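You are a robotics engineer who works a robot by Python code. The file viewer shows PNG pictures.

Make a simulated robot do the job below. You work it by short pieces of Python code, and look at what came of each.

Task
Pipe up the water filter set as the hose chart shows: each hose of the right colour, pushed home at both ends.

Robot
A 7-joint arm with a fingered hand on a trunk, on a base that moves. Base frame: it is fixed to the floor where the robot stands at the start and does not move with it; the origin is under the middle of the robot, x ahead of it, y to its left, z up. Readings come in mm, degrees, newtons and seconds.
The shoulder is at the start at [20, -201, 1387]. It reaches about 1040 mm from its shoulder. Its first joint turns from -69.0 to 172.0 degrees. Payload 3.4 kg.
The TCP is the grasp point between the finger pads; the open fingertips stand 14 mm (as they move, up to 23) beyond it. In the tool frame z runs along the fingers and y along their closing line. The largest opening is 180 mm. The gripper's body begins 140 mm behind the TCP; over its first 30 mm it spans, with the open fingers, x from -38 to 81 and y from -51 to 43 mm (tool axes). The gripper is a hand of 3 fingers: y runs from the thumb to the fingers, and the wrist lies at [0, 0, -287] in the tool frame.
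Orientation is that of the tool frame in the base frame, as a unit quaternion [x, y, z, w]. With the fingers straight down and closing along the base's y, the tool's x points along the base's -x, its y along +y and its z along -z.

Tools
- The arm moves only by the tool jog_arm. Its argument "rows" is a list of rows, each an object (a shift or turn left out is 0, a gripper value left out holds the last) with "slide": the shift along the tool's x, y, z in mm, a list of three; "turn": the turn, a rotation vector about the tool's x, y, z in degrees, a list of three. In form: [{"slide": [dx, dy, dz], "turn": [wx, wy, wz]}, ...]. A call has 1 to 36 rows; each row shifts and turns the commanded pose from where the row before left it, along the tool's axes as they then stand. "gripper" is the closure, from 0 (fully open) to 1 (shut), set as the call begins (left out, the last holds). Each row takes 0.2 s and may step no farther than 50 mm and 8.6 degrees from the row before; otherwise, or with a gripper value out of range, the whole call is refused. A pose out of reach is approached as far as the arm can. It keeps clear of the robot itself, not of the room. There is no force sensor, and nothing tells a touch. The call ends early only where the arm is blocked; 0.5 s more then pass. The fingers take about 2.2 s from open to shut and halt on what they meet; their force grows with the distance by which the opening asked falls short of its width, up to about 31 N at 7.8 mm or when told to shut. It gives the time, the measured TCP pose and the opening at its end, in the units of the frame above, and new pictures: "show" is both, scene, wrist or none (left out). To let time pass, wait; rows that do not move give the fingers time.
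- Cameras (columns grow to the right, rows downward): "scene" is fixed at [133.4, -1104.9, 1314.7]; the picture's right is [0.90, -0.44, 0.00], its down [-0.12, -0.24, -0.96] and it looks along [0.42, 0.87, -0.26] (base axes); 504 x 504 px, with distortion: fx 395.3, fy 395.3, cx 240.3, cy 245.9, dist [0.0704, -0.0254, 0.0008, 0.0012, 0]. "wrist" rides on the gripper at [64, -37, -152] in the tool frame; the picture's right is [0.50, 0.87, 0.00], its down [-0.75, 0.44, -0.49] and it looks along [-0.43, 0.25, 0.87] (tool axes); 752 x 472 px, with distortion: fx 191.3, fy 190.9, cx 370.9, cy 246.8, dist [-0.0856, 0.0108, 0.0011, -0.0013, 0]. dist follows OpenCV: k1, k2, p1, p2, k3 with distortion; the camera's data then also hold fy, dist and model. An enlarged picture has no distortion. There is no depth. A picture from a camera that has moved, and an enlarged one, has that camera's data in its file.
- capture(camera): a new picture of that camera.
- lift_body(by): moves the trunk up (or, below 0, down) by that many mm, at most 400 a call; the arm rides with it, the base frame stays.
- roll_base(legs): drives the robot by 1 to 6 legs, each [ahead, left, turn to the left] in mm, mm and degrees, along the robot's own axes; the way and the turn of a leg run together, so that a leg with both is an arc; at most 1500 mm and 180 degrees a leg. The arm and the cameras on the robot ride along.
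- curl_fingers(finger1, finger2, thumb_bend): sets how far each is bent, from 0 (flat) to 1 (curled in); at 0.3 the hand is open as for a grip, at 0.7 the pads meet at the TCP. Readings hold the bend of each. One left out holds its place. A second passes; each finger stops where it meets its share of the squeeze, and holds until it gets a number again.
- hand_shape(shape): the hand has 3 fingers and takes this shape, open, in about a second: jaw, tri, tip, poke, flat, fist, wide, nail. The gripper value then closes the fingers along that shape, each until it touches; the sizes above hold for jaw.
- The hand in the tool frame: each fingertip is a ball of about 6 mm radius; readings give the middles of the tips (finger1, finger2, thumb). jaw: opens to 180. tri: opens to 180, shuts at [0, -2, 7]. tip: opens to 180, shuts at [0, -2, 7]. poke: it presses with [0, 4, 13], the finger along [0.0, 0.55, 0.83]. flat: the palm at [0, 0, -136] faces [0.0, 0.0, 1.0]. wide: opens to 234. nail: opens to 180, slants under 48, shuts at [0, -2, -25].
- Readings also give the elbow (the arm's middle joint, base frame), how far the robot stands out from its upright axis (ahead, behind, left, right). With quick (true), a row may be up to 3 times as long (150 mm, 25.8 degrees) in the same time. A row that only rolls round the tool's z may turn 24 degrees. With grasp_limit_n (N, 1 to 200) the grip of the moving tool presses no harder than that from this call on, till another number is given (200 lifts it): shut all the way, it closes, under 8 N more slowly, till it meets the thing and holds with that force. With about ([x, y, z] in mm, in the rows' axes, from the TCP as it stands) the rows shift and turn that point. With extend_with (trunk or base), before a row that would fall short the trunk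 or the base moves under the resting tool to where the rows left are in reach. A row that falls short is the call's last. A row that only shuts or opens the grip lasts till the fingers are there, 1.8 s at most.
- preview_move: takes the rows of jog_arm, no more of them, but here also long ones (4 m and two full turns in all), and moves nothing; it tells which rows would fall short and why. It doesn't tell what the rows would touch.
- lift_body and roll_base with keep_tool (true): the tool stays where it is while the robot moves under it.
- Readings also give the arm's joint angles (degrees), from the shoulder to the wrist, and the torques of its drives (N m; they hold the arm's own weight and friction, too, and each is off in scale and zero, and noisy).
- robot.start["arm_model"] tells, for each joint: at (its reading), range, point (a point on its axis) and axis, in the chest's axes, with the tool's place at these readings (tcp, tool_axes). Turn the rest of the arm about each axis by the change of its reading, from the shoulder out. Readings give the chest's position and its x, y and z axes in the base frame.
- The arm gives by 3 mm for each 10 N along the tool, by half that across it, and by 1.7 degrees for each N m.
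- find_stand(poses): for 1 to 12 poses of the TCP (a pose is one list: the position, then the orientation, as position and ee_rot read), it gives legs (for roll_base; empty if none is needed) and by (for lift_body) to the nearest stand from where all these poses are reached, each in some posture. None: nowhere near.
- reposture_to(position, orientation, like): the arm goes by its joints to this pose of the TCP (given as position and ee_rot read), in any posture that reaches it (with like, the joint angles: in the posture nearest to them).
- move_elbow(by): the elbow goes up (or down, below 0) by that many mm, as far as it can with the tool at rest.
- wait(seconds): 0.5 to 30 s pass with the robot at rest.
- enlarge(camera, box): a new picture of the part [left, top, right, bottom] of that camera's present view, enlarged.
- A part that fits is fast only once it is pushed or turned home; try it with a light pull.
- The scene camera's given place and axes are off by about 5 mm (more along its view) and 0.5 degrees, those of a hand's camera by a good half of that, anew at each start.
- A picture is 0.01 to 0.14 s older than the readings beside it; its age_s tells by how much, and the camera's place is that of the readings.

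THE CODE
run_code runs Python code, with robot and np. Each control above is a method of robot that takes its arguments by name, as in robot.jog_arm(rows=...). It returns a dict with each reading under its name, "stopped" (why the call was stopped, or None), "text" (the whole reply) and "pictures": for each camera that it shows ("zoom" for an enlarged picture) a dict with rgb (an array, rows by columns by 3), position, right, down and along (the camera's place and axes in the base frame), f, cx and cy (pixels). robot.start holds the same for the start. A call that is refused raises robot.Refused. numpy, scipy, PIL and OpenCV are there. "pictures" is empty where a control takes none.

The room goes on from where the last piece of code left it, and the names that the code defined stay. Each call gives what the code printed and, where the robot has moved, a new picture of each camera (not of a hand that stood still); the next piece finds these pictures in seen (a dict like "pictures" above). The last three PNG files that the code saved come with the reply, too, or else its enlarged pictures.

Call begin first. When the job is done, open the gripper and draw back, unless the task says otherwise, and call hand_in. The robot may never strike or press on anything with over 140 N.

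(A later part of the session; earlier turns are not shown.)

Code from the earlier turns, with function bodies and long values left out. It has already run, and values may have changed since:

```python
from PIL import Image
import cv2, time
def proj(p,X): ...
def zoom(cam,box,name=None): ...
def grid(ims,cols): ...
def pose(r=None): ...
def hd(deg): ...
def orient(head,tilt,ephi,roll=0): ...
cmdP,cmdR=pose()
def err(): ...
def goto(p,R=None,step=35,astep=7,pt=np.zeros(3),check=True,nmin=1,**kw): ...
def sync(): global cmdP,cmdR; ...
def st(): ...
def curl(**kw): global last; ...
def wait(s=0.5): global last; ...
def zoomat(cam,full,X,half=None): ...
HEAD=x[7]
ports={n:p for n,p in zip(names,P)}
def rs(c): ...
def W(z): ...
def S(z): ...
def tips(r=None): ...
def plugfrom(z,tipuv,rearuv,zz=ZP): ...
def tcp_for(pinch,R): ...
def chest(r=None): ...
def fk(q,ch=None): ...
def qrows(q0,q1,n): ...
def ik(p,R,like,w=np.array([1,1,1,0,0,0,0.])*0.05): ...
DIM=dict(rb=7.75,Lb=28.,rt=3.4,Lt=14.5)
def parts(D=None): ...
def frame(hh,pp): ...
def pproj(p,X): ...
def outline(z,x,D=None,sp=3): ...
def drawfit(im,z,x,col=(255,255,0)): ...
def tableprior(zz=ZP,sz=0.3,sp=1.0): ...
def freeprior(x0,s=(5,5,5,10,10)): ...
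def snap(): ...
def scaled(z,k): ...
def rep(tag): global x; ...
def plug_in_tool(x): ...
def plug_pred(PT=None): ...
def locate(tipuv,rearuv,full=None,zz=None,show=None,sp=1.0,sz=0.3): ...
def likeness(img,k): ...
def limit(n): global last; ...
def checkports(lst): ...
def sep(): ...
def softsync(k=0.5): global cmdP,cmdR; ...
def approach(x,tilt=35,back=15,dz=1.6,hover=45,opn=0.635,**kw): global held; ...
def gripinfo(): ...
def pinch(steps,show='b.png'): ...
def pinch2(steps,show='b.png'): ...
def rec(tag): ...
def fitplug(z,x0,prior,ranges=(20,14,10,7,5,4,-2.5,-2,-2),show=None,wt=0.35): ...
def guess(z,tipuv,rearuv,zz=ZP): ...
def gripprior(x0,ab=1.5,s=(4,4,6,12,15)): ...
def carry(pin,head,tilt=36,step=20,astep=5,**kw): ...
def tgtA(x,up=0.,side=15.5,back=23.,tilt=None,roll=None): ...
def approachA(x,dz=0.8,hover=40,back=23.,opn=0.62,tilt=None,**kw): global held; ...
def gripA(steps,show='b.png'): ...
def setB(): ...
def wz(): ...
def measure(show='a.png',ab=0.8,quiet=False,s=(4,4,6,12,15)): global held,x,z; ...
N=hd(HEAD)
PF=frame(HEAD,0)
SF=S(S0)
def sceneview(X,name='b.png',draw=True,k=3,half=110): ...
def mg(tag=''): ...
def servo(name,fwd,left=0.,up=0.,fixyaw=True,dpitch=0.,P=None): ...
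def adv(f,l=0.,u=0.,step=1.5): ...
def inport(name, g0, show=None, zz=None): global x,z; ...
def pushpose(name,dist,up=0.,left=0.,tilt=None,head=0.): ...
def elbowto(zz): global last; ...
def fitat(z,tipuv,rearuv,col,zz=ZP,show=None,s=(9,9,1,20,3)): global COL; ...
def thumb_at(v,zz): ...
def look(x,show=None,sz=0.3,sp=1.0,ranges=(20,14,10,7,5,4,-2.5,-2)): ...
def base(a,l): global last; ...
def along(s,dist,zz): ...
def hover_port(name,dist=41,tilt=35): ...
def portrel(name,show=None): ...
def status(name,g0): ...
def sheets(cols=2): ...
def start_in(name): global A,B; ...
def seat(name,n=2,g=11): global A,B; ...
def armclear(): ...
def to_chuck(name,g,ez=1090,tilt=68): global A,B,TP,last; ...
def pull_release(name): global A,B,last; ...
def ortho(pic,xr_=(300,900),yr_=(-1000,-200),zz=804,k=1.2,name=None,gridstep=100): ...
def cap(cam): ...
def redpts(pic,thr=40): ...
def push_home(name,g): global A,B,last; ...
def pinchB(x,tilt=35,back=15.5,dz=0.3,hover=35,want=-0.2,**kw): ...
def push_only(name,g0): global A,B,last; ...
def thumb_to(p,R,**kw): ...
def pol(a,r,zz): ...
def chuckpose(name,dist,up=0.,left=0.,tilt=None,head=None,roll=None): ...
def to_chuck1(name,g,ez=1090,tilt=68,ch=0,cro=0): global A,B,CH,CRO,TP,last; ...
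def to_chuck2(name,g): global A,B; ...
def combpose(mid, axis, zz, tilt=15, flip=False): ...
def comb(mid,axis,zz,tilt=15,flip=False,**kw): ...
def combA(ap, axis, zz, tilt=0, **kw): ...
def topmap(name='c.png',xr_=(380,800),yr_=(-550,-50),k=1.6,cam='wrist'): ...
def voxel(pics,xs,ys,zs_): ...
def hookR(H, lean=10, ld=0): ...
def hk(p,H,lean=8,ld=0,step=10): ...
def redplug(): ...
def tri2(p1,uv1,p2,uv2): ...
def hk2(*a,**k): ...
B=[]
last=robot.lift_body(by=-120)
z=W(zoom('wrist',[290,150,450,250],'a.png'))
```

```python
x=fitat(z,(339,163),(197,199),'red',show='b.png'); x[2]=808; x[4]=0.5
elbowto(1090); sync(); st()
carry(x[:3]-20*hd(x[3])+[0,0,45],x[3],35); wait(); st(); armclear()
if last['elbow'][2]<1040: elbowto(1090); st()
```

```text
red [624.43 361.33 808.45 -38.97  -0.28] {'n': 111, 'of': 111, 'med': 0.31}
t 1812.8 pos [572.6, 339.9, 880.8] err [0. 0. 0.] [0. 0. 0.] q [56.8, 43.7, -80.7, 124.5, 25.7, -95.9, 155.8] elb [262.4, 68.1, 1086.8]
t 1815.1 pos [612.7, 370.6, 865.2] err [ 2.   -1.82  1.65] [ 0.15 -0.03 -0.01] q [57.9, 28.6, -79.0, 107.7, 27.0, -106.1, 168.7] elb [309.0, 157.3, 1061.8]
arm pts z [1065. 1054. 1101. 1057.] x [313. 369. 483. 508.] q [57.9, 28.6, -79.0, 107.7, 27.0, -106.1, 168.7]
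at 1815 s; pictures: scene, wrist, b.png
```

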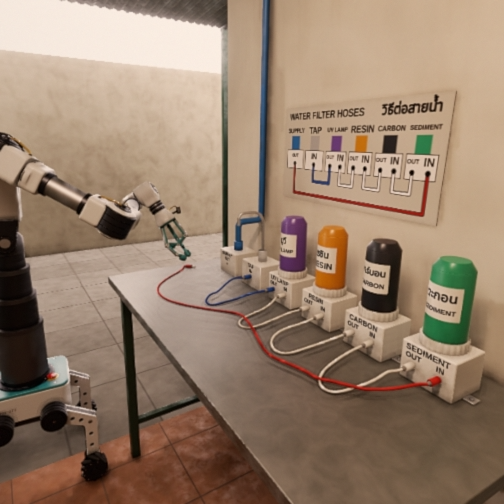

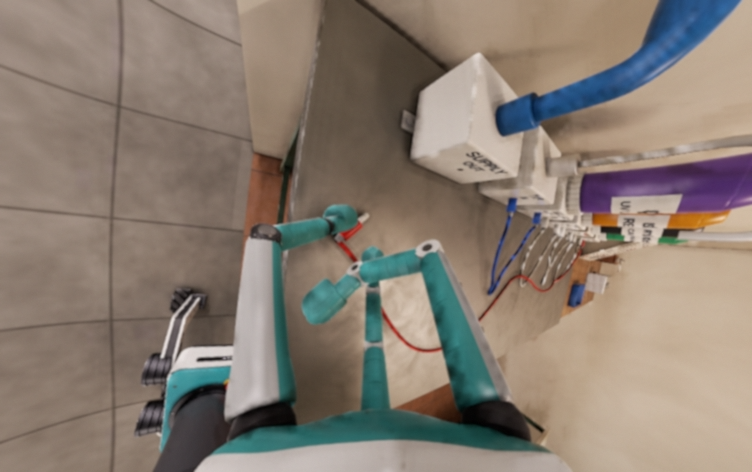

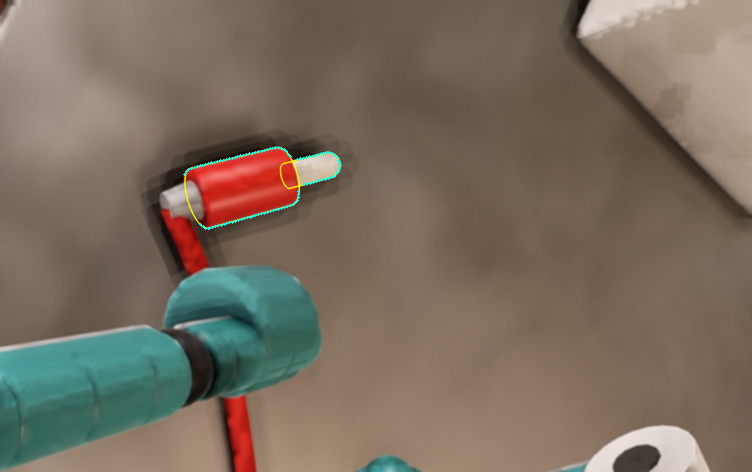

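```python
pinchB(x,back=15,hover=25); armclear()
carry([635,330,816],-28,35,step=7,astep=3,check=False); mg()
carry([655,280,818],-12,35,step=7,astep=3,check=False); mg()
carry(ports['sup']-56*N+[0,0,-16],HEAD-2,35,step=7,astep=3,check=False); mg()
carry(ports['sup']-46*N+[0,0,-2],HEAD,35,step=7,astep=4,check=False); wait(); mg('hover')
servo('sup',-6); mg(); P,tip=portrel('sup'); armclear()
```

```text
look [623.21 361.83 808.04 -38.9    0.5 ] {'n': 175, 'of': 176, 'med': 0.36}
look [623.23 362.16 808.08 -38.8    0.62] {'n': 179, 'of': 182, 'med': 0.36}
look [623.56 363.   808.04 -38.85   0.38] {'n': 185, 'of': 185, 'med': 0.27}
tips in plug frame [[-16.0, -16.8, 1.1], [-16.9, 15.2, 2.0]]
t 1821.7 pos [612.7, 370.2, 820.0] err [-0.59  0.07  1.18] [ 0.28 -0.23 -0.12] q [50.4, 26.5, -75.5, 103.0, 18.8, -102.9, 165.2] elb [287.1, 167.5, 1021.5]
  tips [[-15.7, -15.5, 1.5], [-15.4, 12.4, 1.7]] z [809.5 809.8] errz 1.2
  tips [[-14.1, -13.9, -0.0], [-13.9, 13.5, 0.9]] z [808.  808.9] errz 0.7
  tips [[-14.3, -14.2, 0.4], [-12.3, 13.3, 0.3]] z [808.4 808.3] errz 1.7
lifted t 1830.3 plug [626.64 360.76 811.64 -34.48   0.98] {'n': 144, 'of': 187, 'med': 0.31} tool [ 5.36  1.62 18.45] tilt 34.4 az 24.6
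  back 15.3 above 1.4 side -1.8 sep 22.4
arm pts z [1026. 1011. 1059. 1014.] x [290. 352. 482. 507.] q [50.4, 26.6, -75.1, 103.4, 18.9, -103.3, 164.9]
 t 1832.1 plug [650.12 323.32 815.09 -24.34   0.36] {'n': 117, 'of': 188, 'med': 0.2} tool [ 5.04  0.92 17.72] tilt 34.7 az 25.4
  back 14.4 above 1.1 side -2.5 sep 22.4
 t 1834.3 plug [671.88 277.04 818.08  -8.84   0.4 ] {'n': 141, 'of': 187, 'med': 0.24} tool [ 5.42  2.56 16.85] tilt 34.8 az 25.9
  back 14.7 above -0.2 side -1.3 sep 22.4
 t 1836.2 plug [691.17 241.44 823.82   6.77  -0.21] {'n': 140, 'of': 184, 'med': 0.24} tool [ 6.27  3.01 17.82] tilt 35.3 az 25.6
  back 16.1 above -0.1 side -1.2 sep 22.4
hover t 1837.7 plug [700.02 243.94 838.     8.35   0.14] {'n': 142, 'of': 186, 'med': 0.18} tool [ 5.87  1.88 18.06] tilt 34.9 az 26.1
  back 15.5 above 0.6 side -2.1 sep 22.4
port seen [-0.83  0.82  0.  ] tip rel (fwd,left,up) [-12.43   1.12  -2.5 ] yaw 3.0 pitch 0.1
 t 1839.2 plug [706.94 244.15 840.78   5.93   0.63] {'n': 139, 'of': 186, 'med': 0.17} tool [ 5.23  1.65 17.26] tilt 34.5 az 25.7
  back 14.5 above 0.5 side -2.0 sep 22.4
port seen [-0.21  0.48  0.  ] tip rel (fwd,left,up) [-6.13  0.34  0.42] yaw 0.6 pitch 0.6
arm pts z [1114. 1087. 1089. 1044.] x [231. 325. 526. 558.] q [56.8, 53.0, -74.1, 104.5, 38.0, -60.8, 116.9]
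at 1839 s; pictures: scene, wrist, a.png
```

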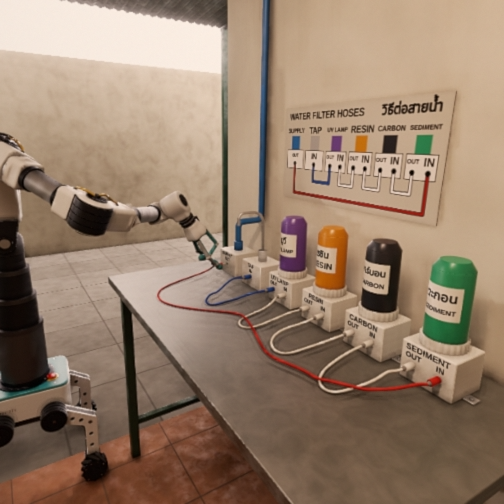

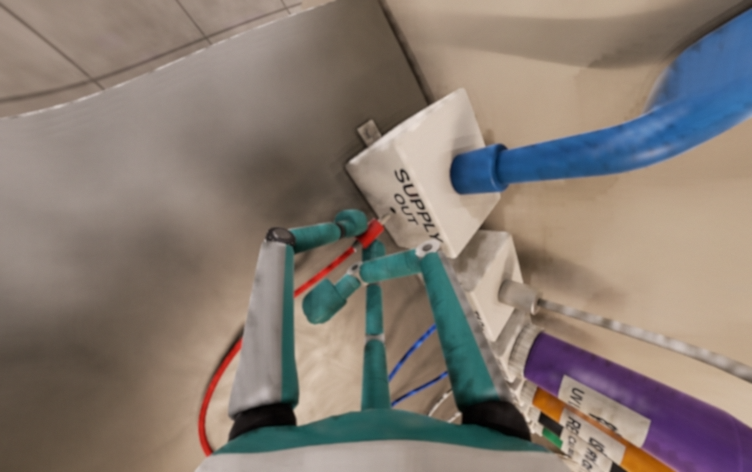

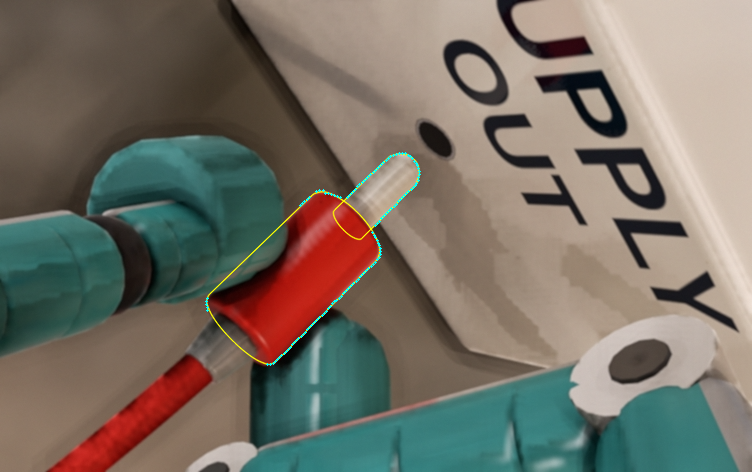

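```python
g=start_in('sup')
```

```text
port seen [-0.21  0.48  0.  ] tip rel (fwd,left,up) [-6.13  0.34  0.42] yaw 0.6 pitch 0.6
gap 16.6 83 0.25 tips [[-34.0, -12.1, 0.3], [-32.0, 10.3, 1.2]] err [-0.6  0.2  0.5] tq [19.81, 6.07, 10.51, 3.16]
gap 14.6 83 0.27 tips [[-30.7, -11.4, 0.2], [-28.7, 11.0, 1.1]] err [-0.4  0.9  0.4] tq [19.98, 6.53, 10.45, 3.16]
gap 12.1 90 0.24 tips [[-27.1, -13.0, -0.9], [-25.1, 9.3, 0.0]] err [ 0.8 -0.7 -0.9] tq [20.74, 6.38, 10.8, 2.9]
gap 11.2 88 0.29 tips [[-27.1, -12.3, -0.2], [-25.5, 11.1, 0.5]] err [-1.3 -0.2 -0.1] tq [21.46, 5.71, 11.28, 2.51]
at 1844 s; pictures: scene, wrist, a.png, b.png
```

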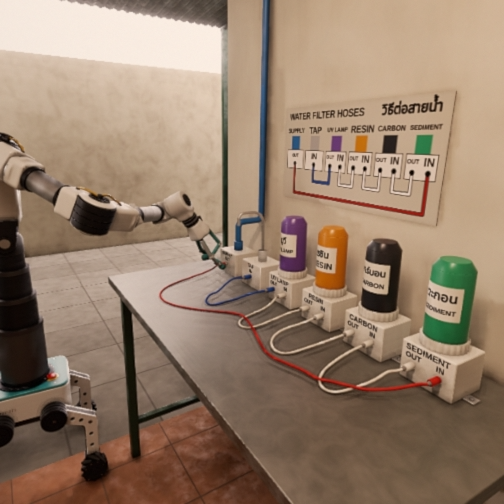

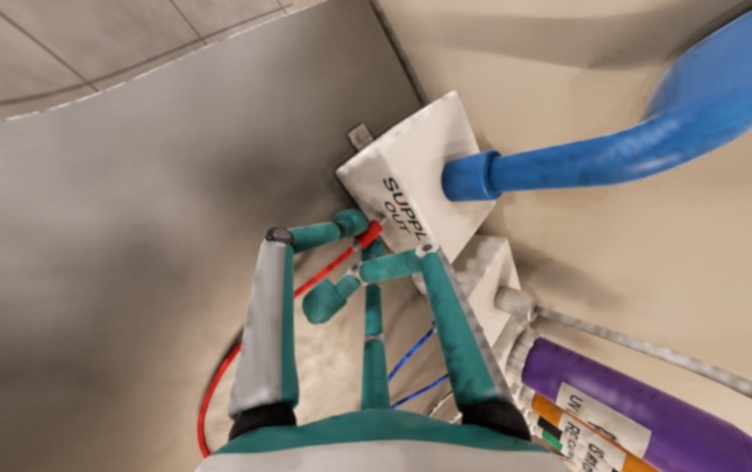

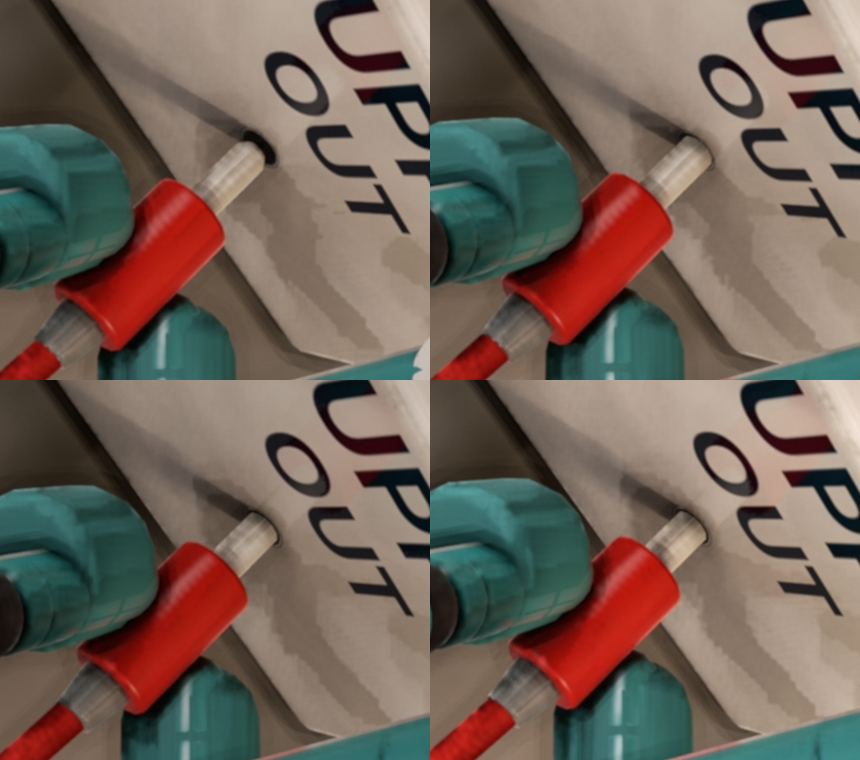

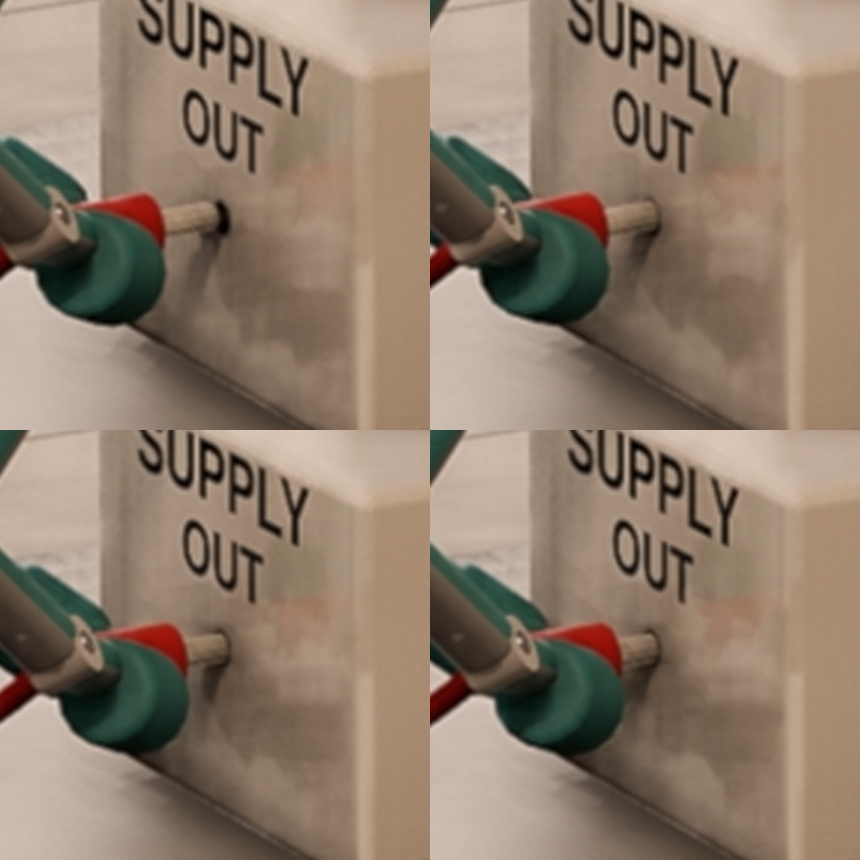

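```python
g=seat('sup',n=2)
if g<12: 
    g0=g; g=to_chuck1('sup',g0); g=to_chuck2('sup',g0+0.6)
```

```text
gap 9.1 84 0.39 tips [[-26.2, -11.7, -0.9], [-24.4, 12.2, 0.9]] err [-2.7  0.9  0.4] tq [22.4, 5.61, 11.77, 2.33]
gap 8.0 82 0.38 tips [[-24.5, -13.5, -0.6], [-21.7, 9.3, 1.2]] err [-2.6 -1.9  0.7] tq [21.78, 5.78, 11.46, 2.53]
gap 8.4 109 0.34 tips [[-24.2, -16.8, 0.7], [-22.6, 16.9, 0.1]] err [ 0.1 -0.7  0.5] tq [20.67, 5.87, 10.31, 3.04]
gap 8.5 106 0.44 tips [[-24.2, -16.8, 0.7], [-22.6, 16.9, 0.1]] err [ 0.1 -0.7  0.5] tq [20.44, 6.08, 10.31, 3.07]
arm pts z [1089. 1032. 1005.  985.] x [155. 243. 421. 472.] q [39.1, 60.1, -72.6, 104.7, -23.3, -38.6, 156.0]
gap 9.8 89 0.66 tips [[-19.8, -1.0, 44.1], [-34.2, -23.5, 9.5], [-34.8, 20.4, 9.3]] err [-0.1 -0.5  0.5] tq [15.48, 10.79, 9.0, 4.69]
arm pts z [1021.  966.  951.  931.] x [134. 228. 429. 480.] q [25.1, 51.4, -56.6, 96.6, -27.8, -32.6, 149.3]
gap 6.5 124 0.57 tips [[-19.2, 1.0, 21.8], [-33.6, -21.5, -12.9], [-34.2, 22.4, -12.9]] err [-0.3  0.5 -0.2] tq [14.39, 10.89, 8.54, 5.02]
plug at grip [-25.   -0.5  -1. ] centre [-27.9   0.5  -1.2]
at 1864 s; pictures: scene, wrist, a.png, b.png
```

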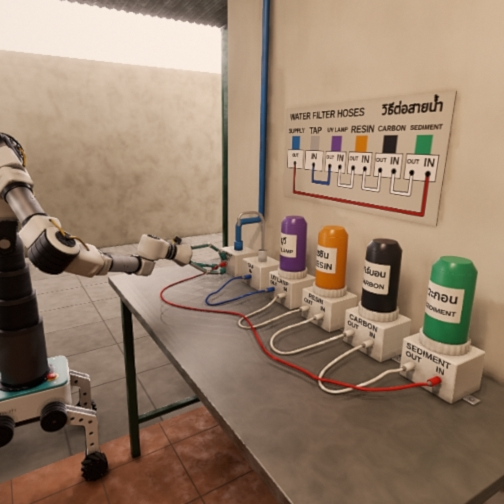

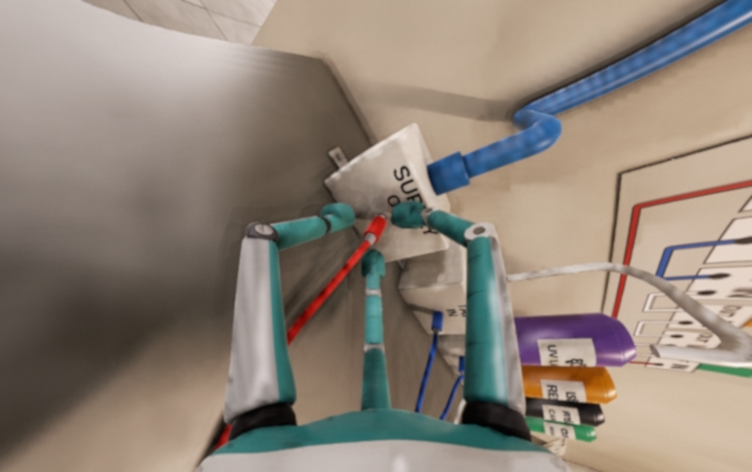

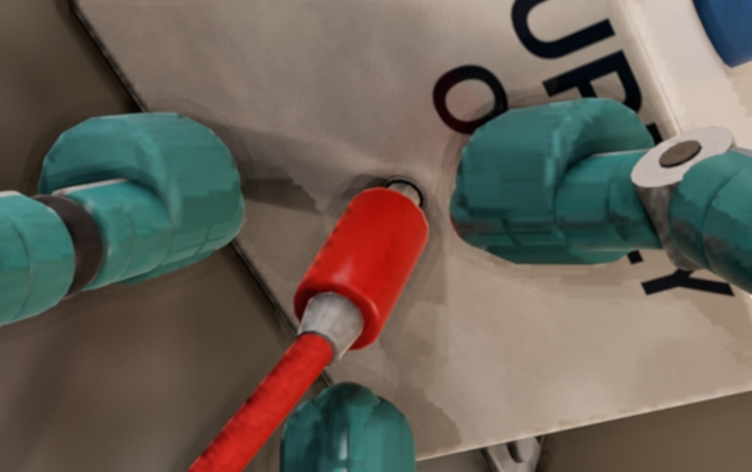

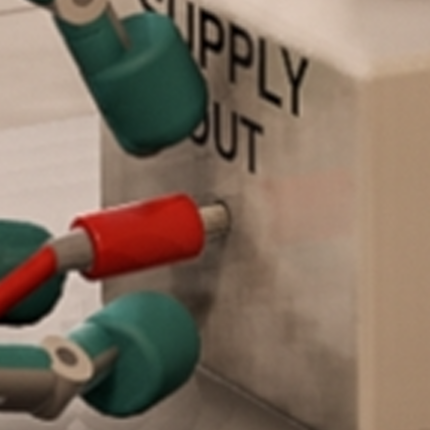

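```python
goto(cmdP+PF@np.array([1.2,-0.5,0.3]),check=False)
g=push_home('sup',8.5); armclear()
```

```text
gap 10.4 54 0.27 tips [[-22.8, 0.8, 9.2], [-29.4, -11.5, -5.5], [-29.7, 9.2, -6.0]] err [-0.3  0.  -0.4] tq [11.58, 10.86, 6.59, 4.43]
radial 11.5
  pushed 4.0 moved 0.6 err -3.1 [12.72, 10.46, 7.3, 3.0]
  pushed 8.0 moved 4.3 err -3.4 [14.25, 10.11, 7.84, 2.96]
  pushed 10.5 moved 4.9 err -5.3 [15.5, 10.1, 8.44, 2.76]
  pushed 13.0 moved 5.3 err -7.3 [16.34, 8.91, 8.9, 2.73]
  pushed 15.5 moved 8.7 err -6.4 [15.61, 8.93, 8.27, 2.98]
  pushed 18.0 moved 10.9 err -6.7 [16.66, 8.06, 9.29, 2.57]
gap 0.1 46 0.09 tips [[-13.6, -0.2, 10.6], [-18.9, -9.7, -5.4], [-18.9, 9.3, -3.7]] err [-6.7  0.7  0.9] tq [16.66, 8.06, 9.29, 2.57]
arm pts z [1018.  964.  952.  932.] x [141. 236. 441. 492.] q [26.5, 49.8, -56.6, 94.2, -26.8, -31.6, 147.9]
at 1878 s; pictures: scene, wrist, a.png, b.png
```

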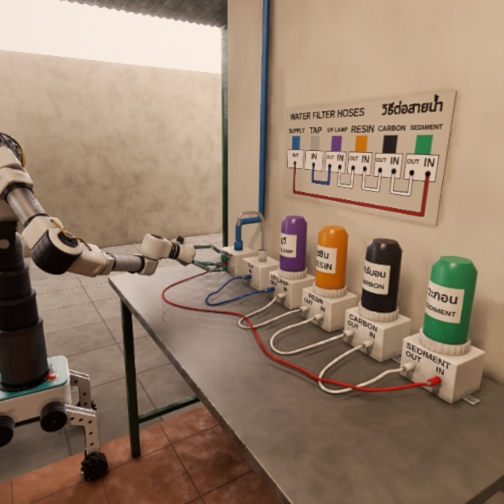

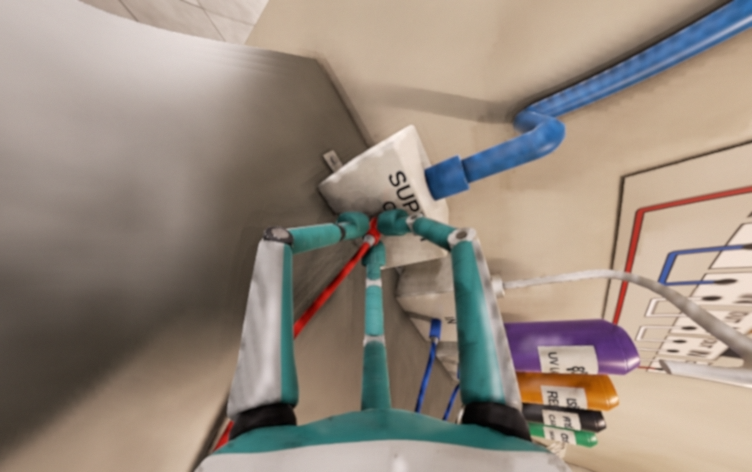

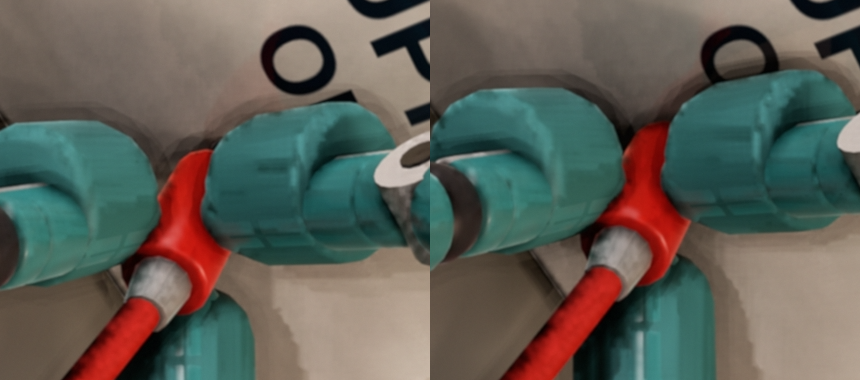

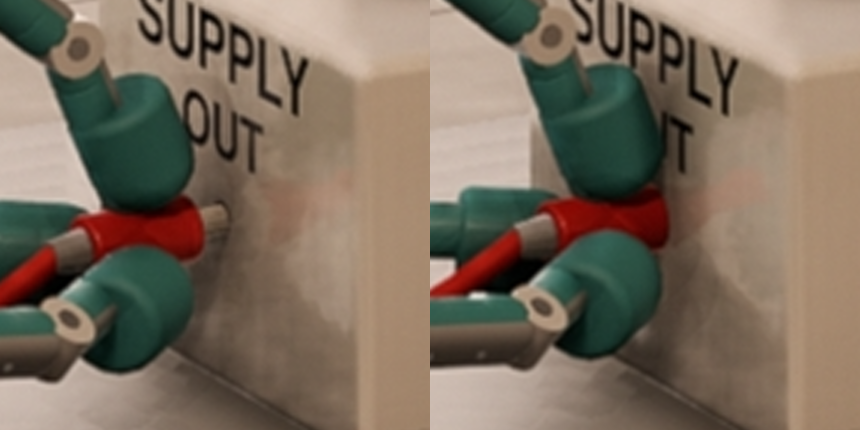

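```python
print(pull_release('sup'))
sync(); goto([620,235,950],orient(HEAD,50,30)); goto([540,230,1000],orient(HEAD,35,30))
last=robot.jog_arm(rows=[{}],gripper=0.0,grasp_limit_n=200); wait(1); st()
order=['sup','tap','uvo','uvi','reo','rei','cao','cai','seo','sei']
T=[]
for n in order:
    im=cv2.resize(sceneview(ports[n]-10*N,None,False,half=95),(300,300)); cv2.putText(im,n,(5,290),cv2.FONT_HERSHEY_SIMPLEX,0.8,(255,255,0),2); T.append(im)
Image.fromarray(grid(T,5)).save('a.png')
zoom('scene',[275,80,465,240],'c.png')
```

```text
gap -0.2 48 0.2 tips [[-11.9, -0.3, 9.5], [-20.1, -11.3, -4.9], [-20.5, 8.5, -6.1]] err [ 1.3 -0.2 -0.4] tq [11.52, 11.74, 6.28, 4.4]
gap -0.0 124 0.46 tips [[-11.0, -0.9, 20.7], [-25.9, -22.1, -13.2], [-25.0, 21.9, -13.9]] err [-0.  -0.2 -2. ] tq [14.71, 10.68, 8.63, 5.06]
(np.float64(-0.24057966577476553), np.float64(-0.015098511311464707))
t 1894.3 pos [540.3, 229.7, 999.0] err [ 0.3 -0.3 -1. ] [-0.08  0.19 -0.27] q [55.2, 73.5, -59.6, 138.9, 49.9, -75.7, 119.8] elb [133.6, -50.2, 1186.6]
at 1894 s; pictures: scene, wrist, b.png, a.png, c.png
```

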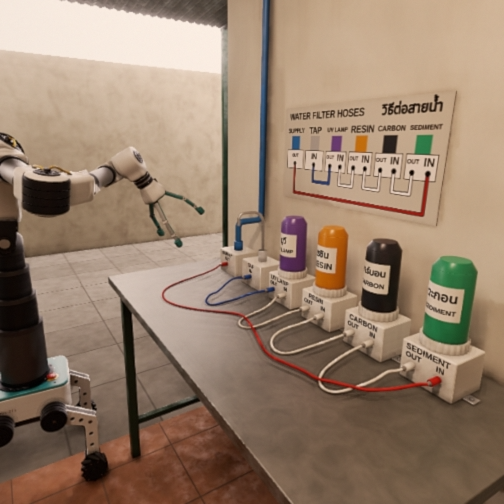

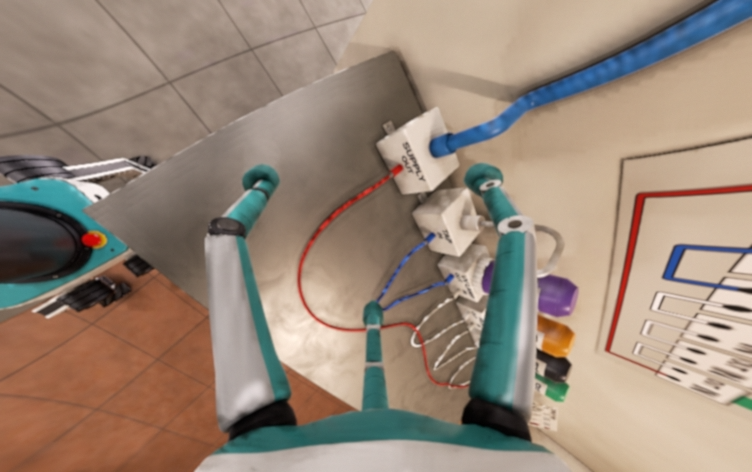

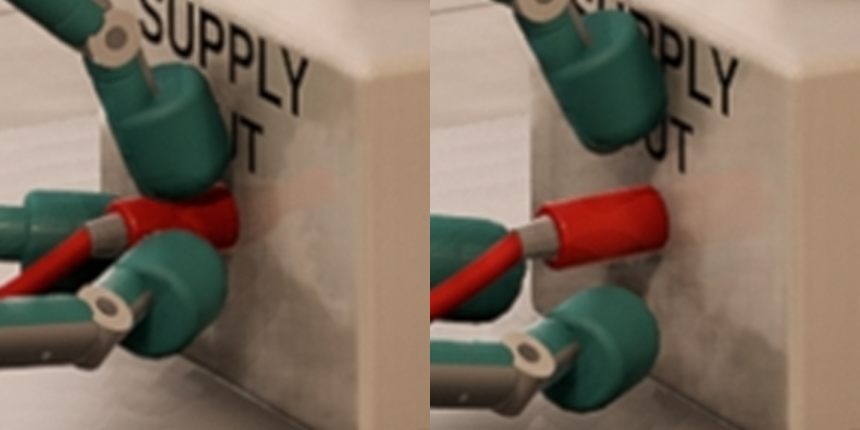

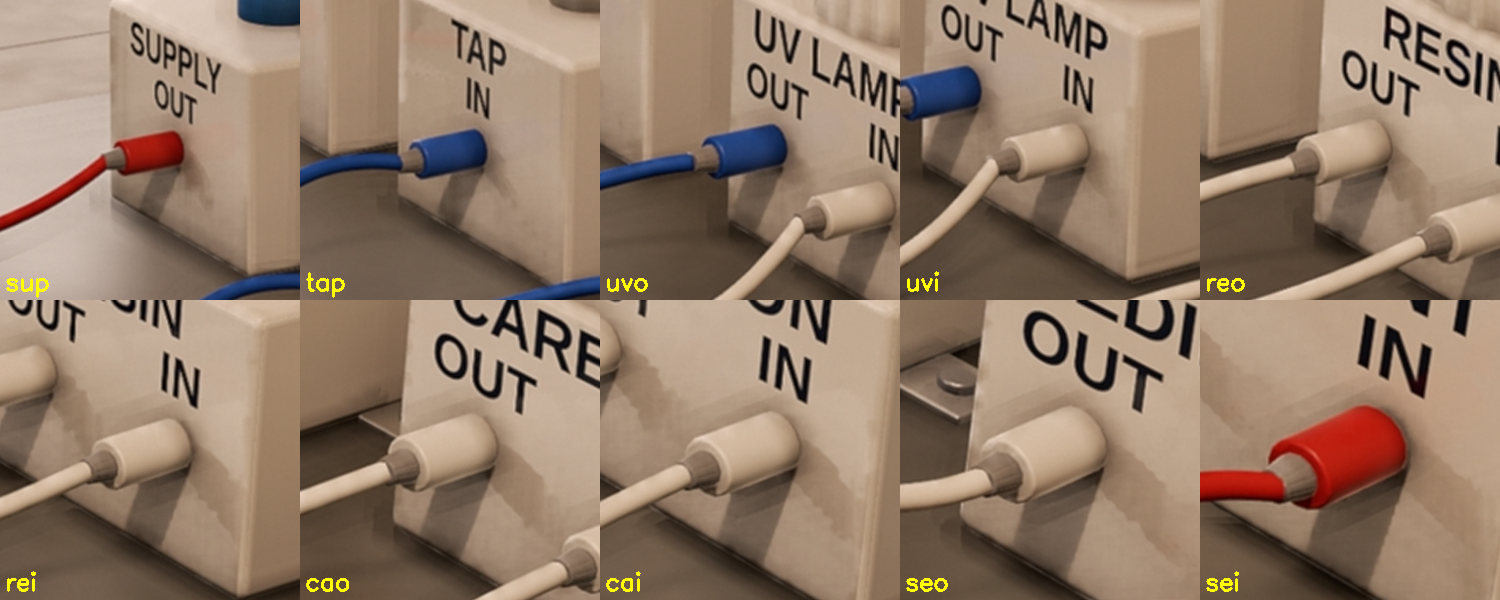

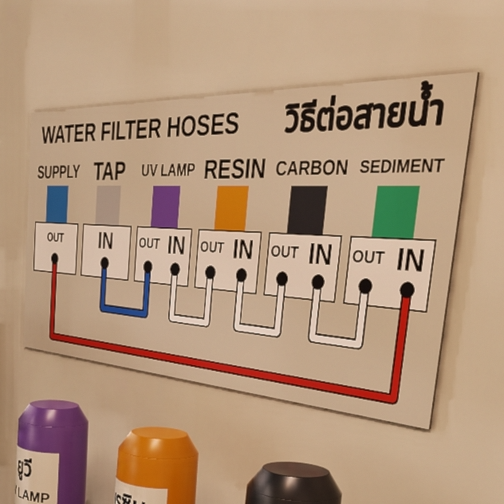

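```python
wait(5)
cols=dict(sup='red',sei='red',tap='blue',uvo='blue')
T=[]; Lt=DIM['Lt']
for n in order:
    COL=cols.get(n,'white'); zs=S(zoomat('scene',SF,ports[n]-10*N))
    DIM['Lt']=0.1
    x0=np.r_[ports[n],HEAD,0]
    def pr(y):
        v=(y[:3]-ports[n])@PF; return np.r_[v[0]/5,v[1]/0.2,v[2]/0.7,(y[3]-HEAD)/1,y[4]/1]
    try:
        xx,info=fitplug(zs,x0,pr,ranges=(6,5,4,-2.5,-2)); print(n,'gap %.1f'%(-(xx[:3]-ports[n])@N),info)
    except Exception as e: print(n,e)
    zk=scaled(zs,4); im=zk['rgb'].copy(); drawfit(im,zk,x0); DIM['Lt']=Lt
    c=proj(zk,ports[n]-14*N)[0].astype(int); h=int(np.linalg.norm(proj(zk,ports[n]+[0,0,24])[0]-proj(zk,ports[n])[0]))
    im=cv2.resize(im[c[1]-h:c[1]+h,c[0]-h:c[0]+h],(300,300),interpolation=cv2.INTER_AREA); cv2.putText(im,n,(5,290),cv2.FONT_HERSHEY_SIMPLEX,0.8,(255,255,0),2); T.append(im)
Image.fromarray(grid(T,5)).save('a.png')
```

```text
sup gap -1.7 {'n': 30, 'of': 30, 'med': 0.41}
tap gap -1.9 {'n': 35, 'of': 36, 'med': 0.25}
uvo gap -0.6 {'n': 40, 'of': 40, 'med': 0.54}
uvi gap 0.3 {'n': 30, 'of': 41, 'med': 0.21}
reo gap 0.4 {'n': 36, 'of': 45, 'med': 0.16}
rei gap 0.8 {'n': 38, 'of': 48, 'med': 0.23}
cao gap 0.3 {'n': 43, 'of': 52, 'med': 0.31}
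cai gap 0.2 {'n': 45, 'of': 55, 'med': 0.14}
seo gap -0.2 {'n': 51, 'of': 61, 'med': 0.22}
sei gap 1.2 {'n': 60, 'of': 66, 'med': 0.36}
at 1899 s; pictures: scene, wrist, a.png
```

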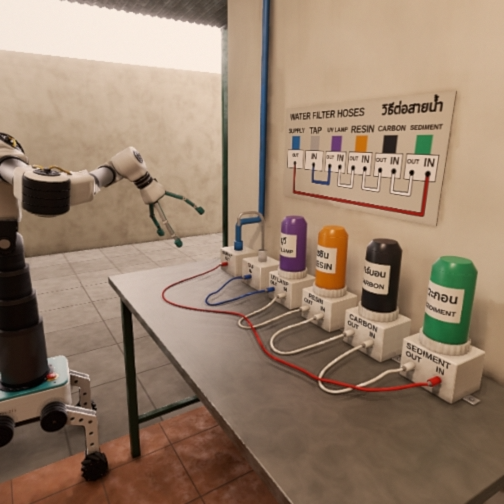

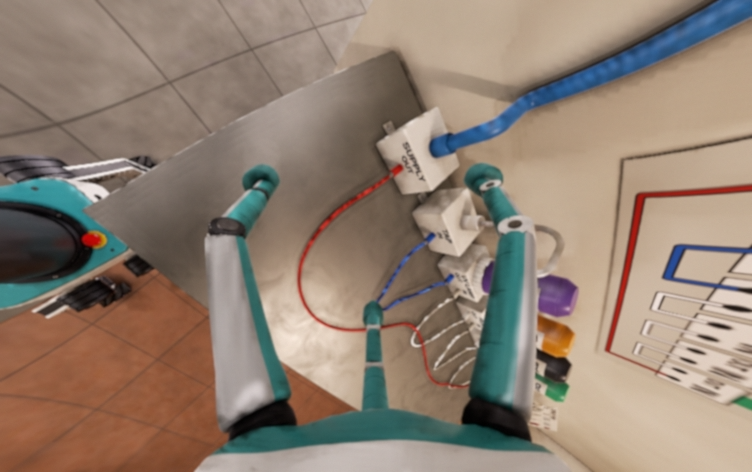

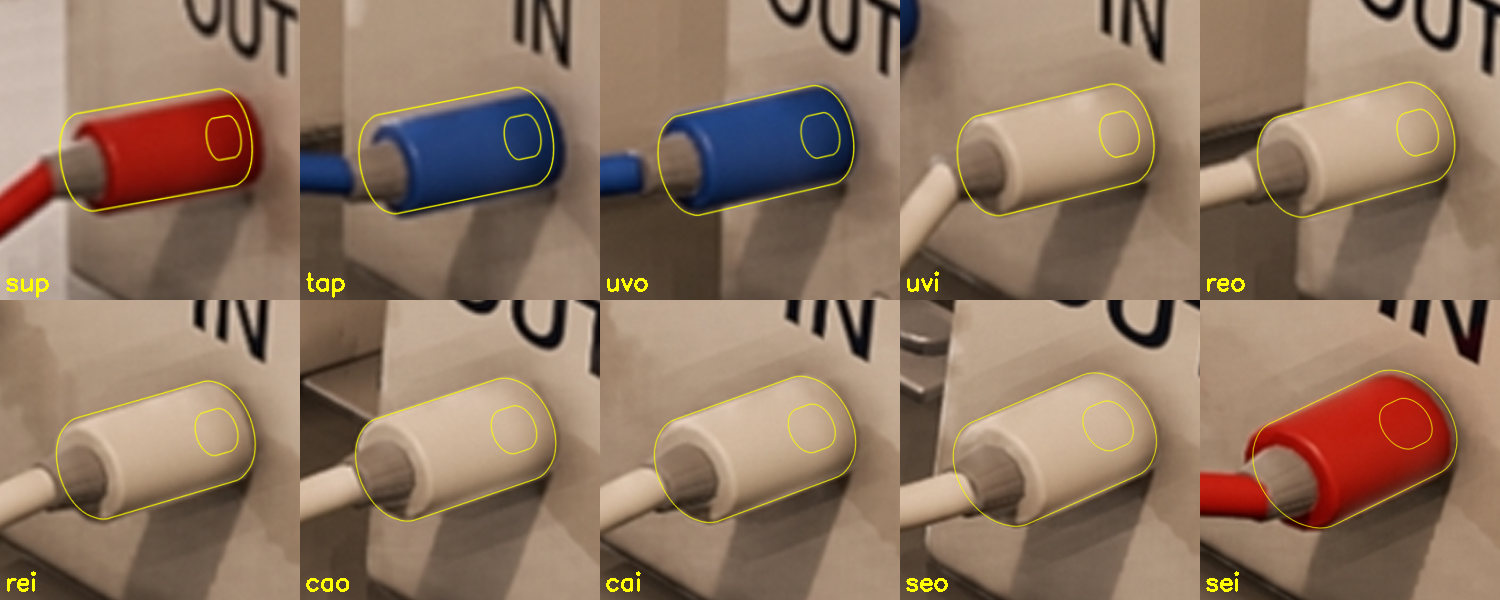

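```python
last=robot.jog_arm(rows=[{}],gripper=0.79); wait(1); sync()
goto([500,200,1000],orient(HEAD,35,30))
base(0,-400); base(50,-350)
setB()
carry([700,-620,960],HEAD,25); carry([775,-660,915],HEAD,15,step=15); wait(); st()
Fw=cap('wrist')
T=[]
for n in ('sei','seo'):
    COL=cols.get(n,'white'); g,info=inport(n,0); print(n,g,info); T.append(z['rgb'])
Image.fromarray(np.vstack(T)).save('a.png'); print(Fw['position'])
```

```text
[-17.5, 115.1, -0.1] None
t 1906.9 pos [500.3, -192.7, 1001.7] err [0. 0. 0.] [0. 0. 0.] q [51.5, 84.2, -58.7, 144.1, 50.7, -68.2, 119.9] elb [71.5, -462.6, 1224.4]
[32.4, -230.8, -0.0] None
t 1910.0 pos [548.6, -544.1, 1000.9] err [0. 0. 0.] [0. 0. 0.] q [51.6, 83.9, -58.6, 144.3, 50.7, -68.6, 120.0] elb [126.1, -815.7, 1223.9]
[1.0, 0.63, 0.63]
t 1922.5 pos [781.7, -658.8, 925.6] err [0.91 0.67 1.48] [ 0.04 -0.16 -0.04] q [71.1, 45.7, -61.6, 70.6, 67.9, -82.6, 74.7] elb [338.8, -690.7, 1167.4]
sei 2.090034092064477 {'n': 91, 'of': 106, 'med': 0.74}
seo -1.3999298308602348 {'n': 93, 'of': 113, 'med': 0.18}
[ 768.82 -592.44 1083.11]
at 1922 s; pictures: scene, wrist, a.png
```

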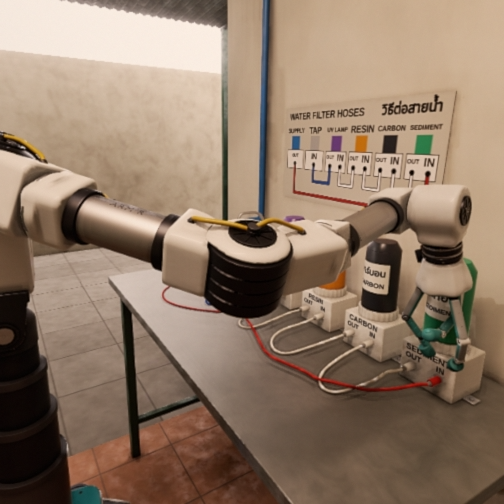

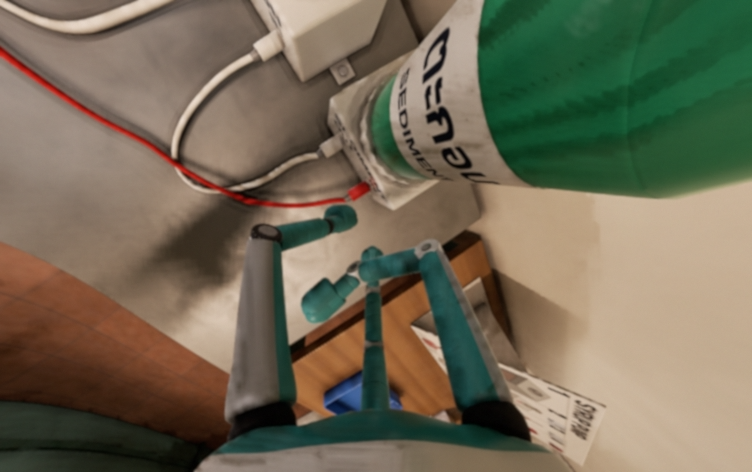

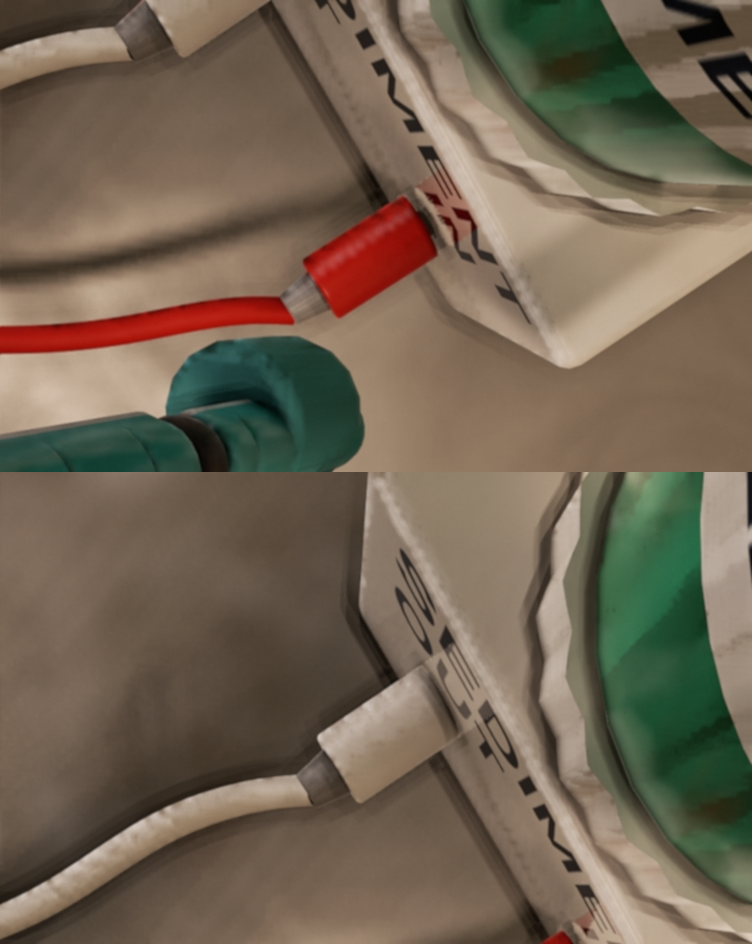

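```python
COL='red'
carry([735,-640,915],HEAD,30,step=15)
limit(200); curl(finger2=0.45,thumb_bend=0.45); curl(finger1=0.6); wait(1.5)
last=robot.jog_arm(rows=[{}],gripper=0.79)
TP=68; CH=-4; CRO=8; A=[];B=[]
sync(); goto(*chuckpose('sei',2.5+28,50))
if last['elbow'][2]<1090: elbowto(1090)
armclear(); softsync(); goto(*chuckpose('sei',2.5+20,20,-1),step=10); wait(); softsync()
g=to_chuck2('sei',3.0)
```

```text
arm pts z [1088. 1032. 1004.  983.] x [181. 283. 507. 558.] q [32.3, 62.2, -58.5, 92.2, -20.1, -24.6, 161.2]
arm pts z [1014.  962.  952.  931.] x [171. 276. 515. 566.] q [20.9, 50.7, -41.6, 84.8, -19.6, -19.8, 146.9]
gap 0.7 118 0.36 tips [[-13.0, -4.9, 22.8], [-28.6, -21.3, -15.9], [-24.0, 23.2, -9.2]] err [-0.4 -0.5  0.2] tq [15.3, 13.48, 8.81, 4.83]
plug at grip [-19.2  -0.9  -0.7] centre [-21.9  -0.6  -0.8]
at 1937 s; pictures: scene, wrist, a.png, b.png
```

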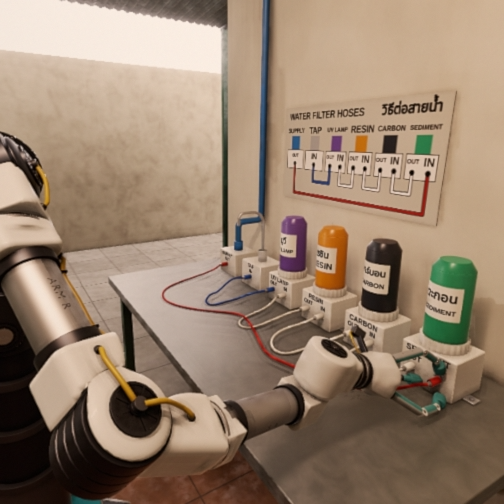

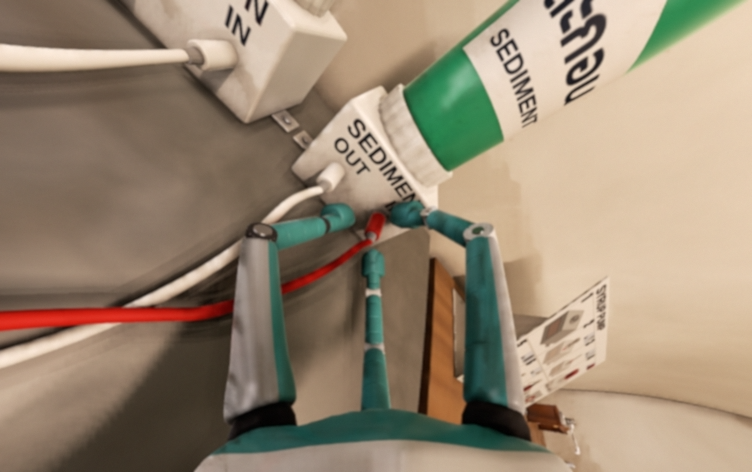

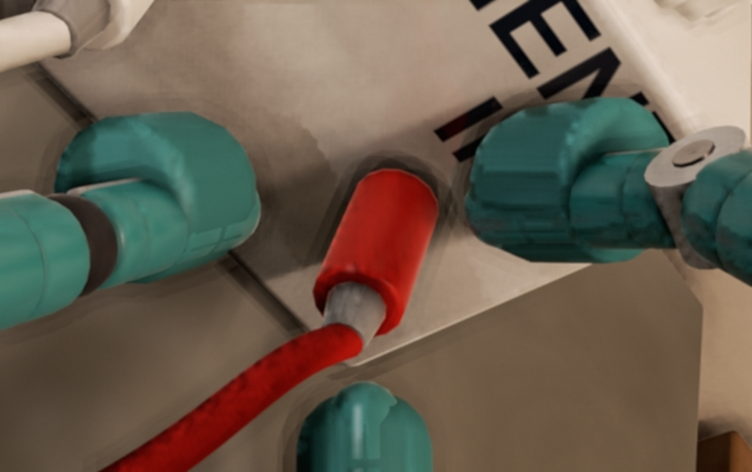

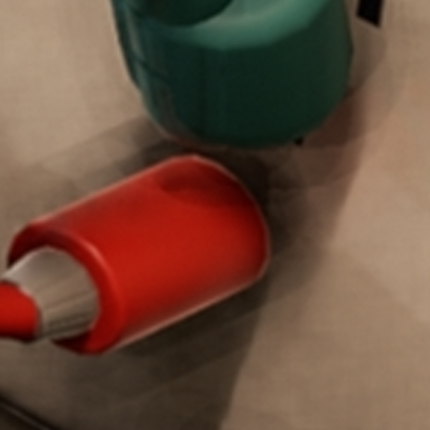

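```python
adv(1.2); A=[];B=[]
last=robot.jog_arm(rows=[{}],gripper=1.0,grasp_limit_n=14); wait(1.0); g=status('sei',2)
last=robot.jog_arm(rows=[{}],gripper=1.0,grasp_limit_n=25); wait(0.5)
p0=pose()[0]; tot=0
while True:
    adv(2.5); tot+=2.5; e=err()[0]@N; moved=(pose()[0]-p0)@N; print('  pushed %.1f moved %.1f err %.1f'%(tot,moved,e),last['joint torques'][:4])
    if e<-9 or tot>=15: break
wait(1.0); g=status('sei',0); sheets()
```

```text
gap -0.1 62 0.22 tips [[-16.0, -4.0, 11.4], [-25.4, -10.3, -7.8], [-21.5, 8.0, -3.7]] err [ 0.2 -1.4  0.1] tq [14.69, 13.53, 8.37, 5.04]
  pushed 2.5 moved 0.4 err -1.6 [16.8, 12.93, 9.6, 4.78]
  pushed 5.0 moved 1.0 err -3.5 [18.05, 11.99, 9.66, 4.78]
  pushed 7.5 moved 3.1 err -3.9 [18.31, 11.53, 10.14, 4.94]
  pushed 10.0 moved 3.5 err -6.0 [20.18, 10.28, 10.55, 5.25]
  pushed 12.5 moved 4.6 err -7.4 [22.64, 10.51, 11.2, 5.36]
  pushed 15.0 moved 5.3 err -9.1 [23.38, 9.37, 11.94, 4.67]
gap -2.7 51 0.54 tips [[-13.0, -4.9, 9.5], [-18.6, -8.6, -8.5], [-17.7, 7.8, -3.6]] err [-9.1 -0.1  0.2] tq [23.76, 9.56, 11.64, 4.91]
at 1950 s; pictures: scene, wrist, a.png, b.png
```

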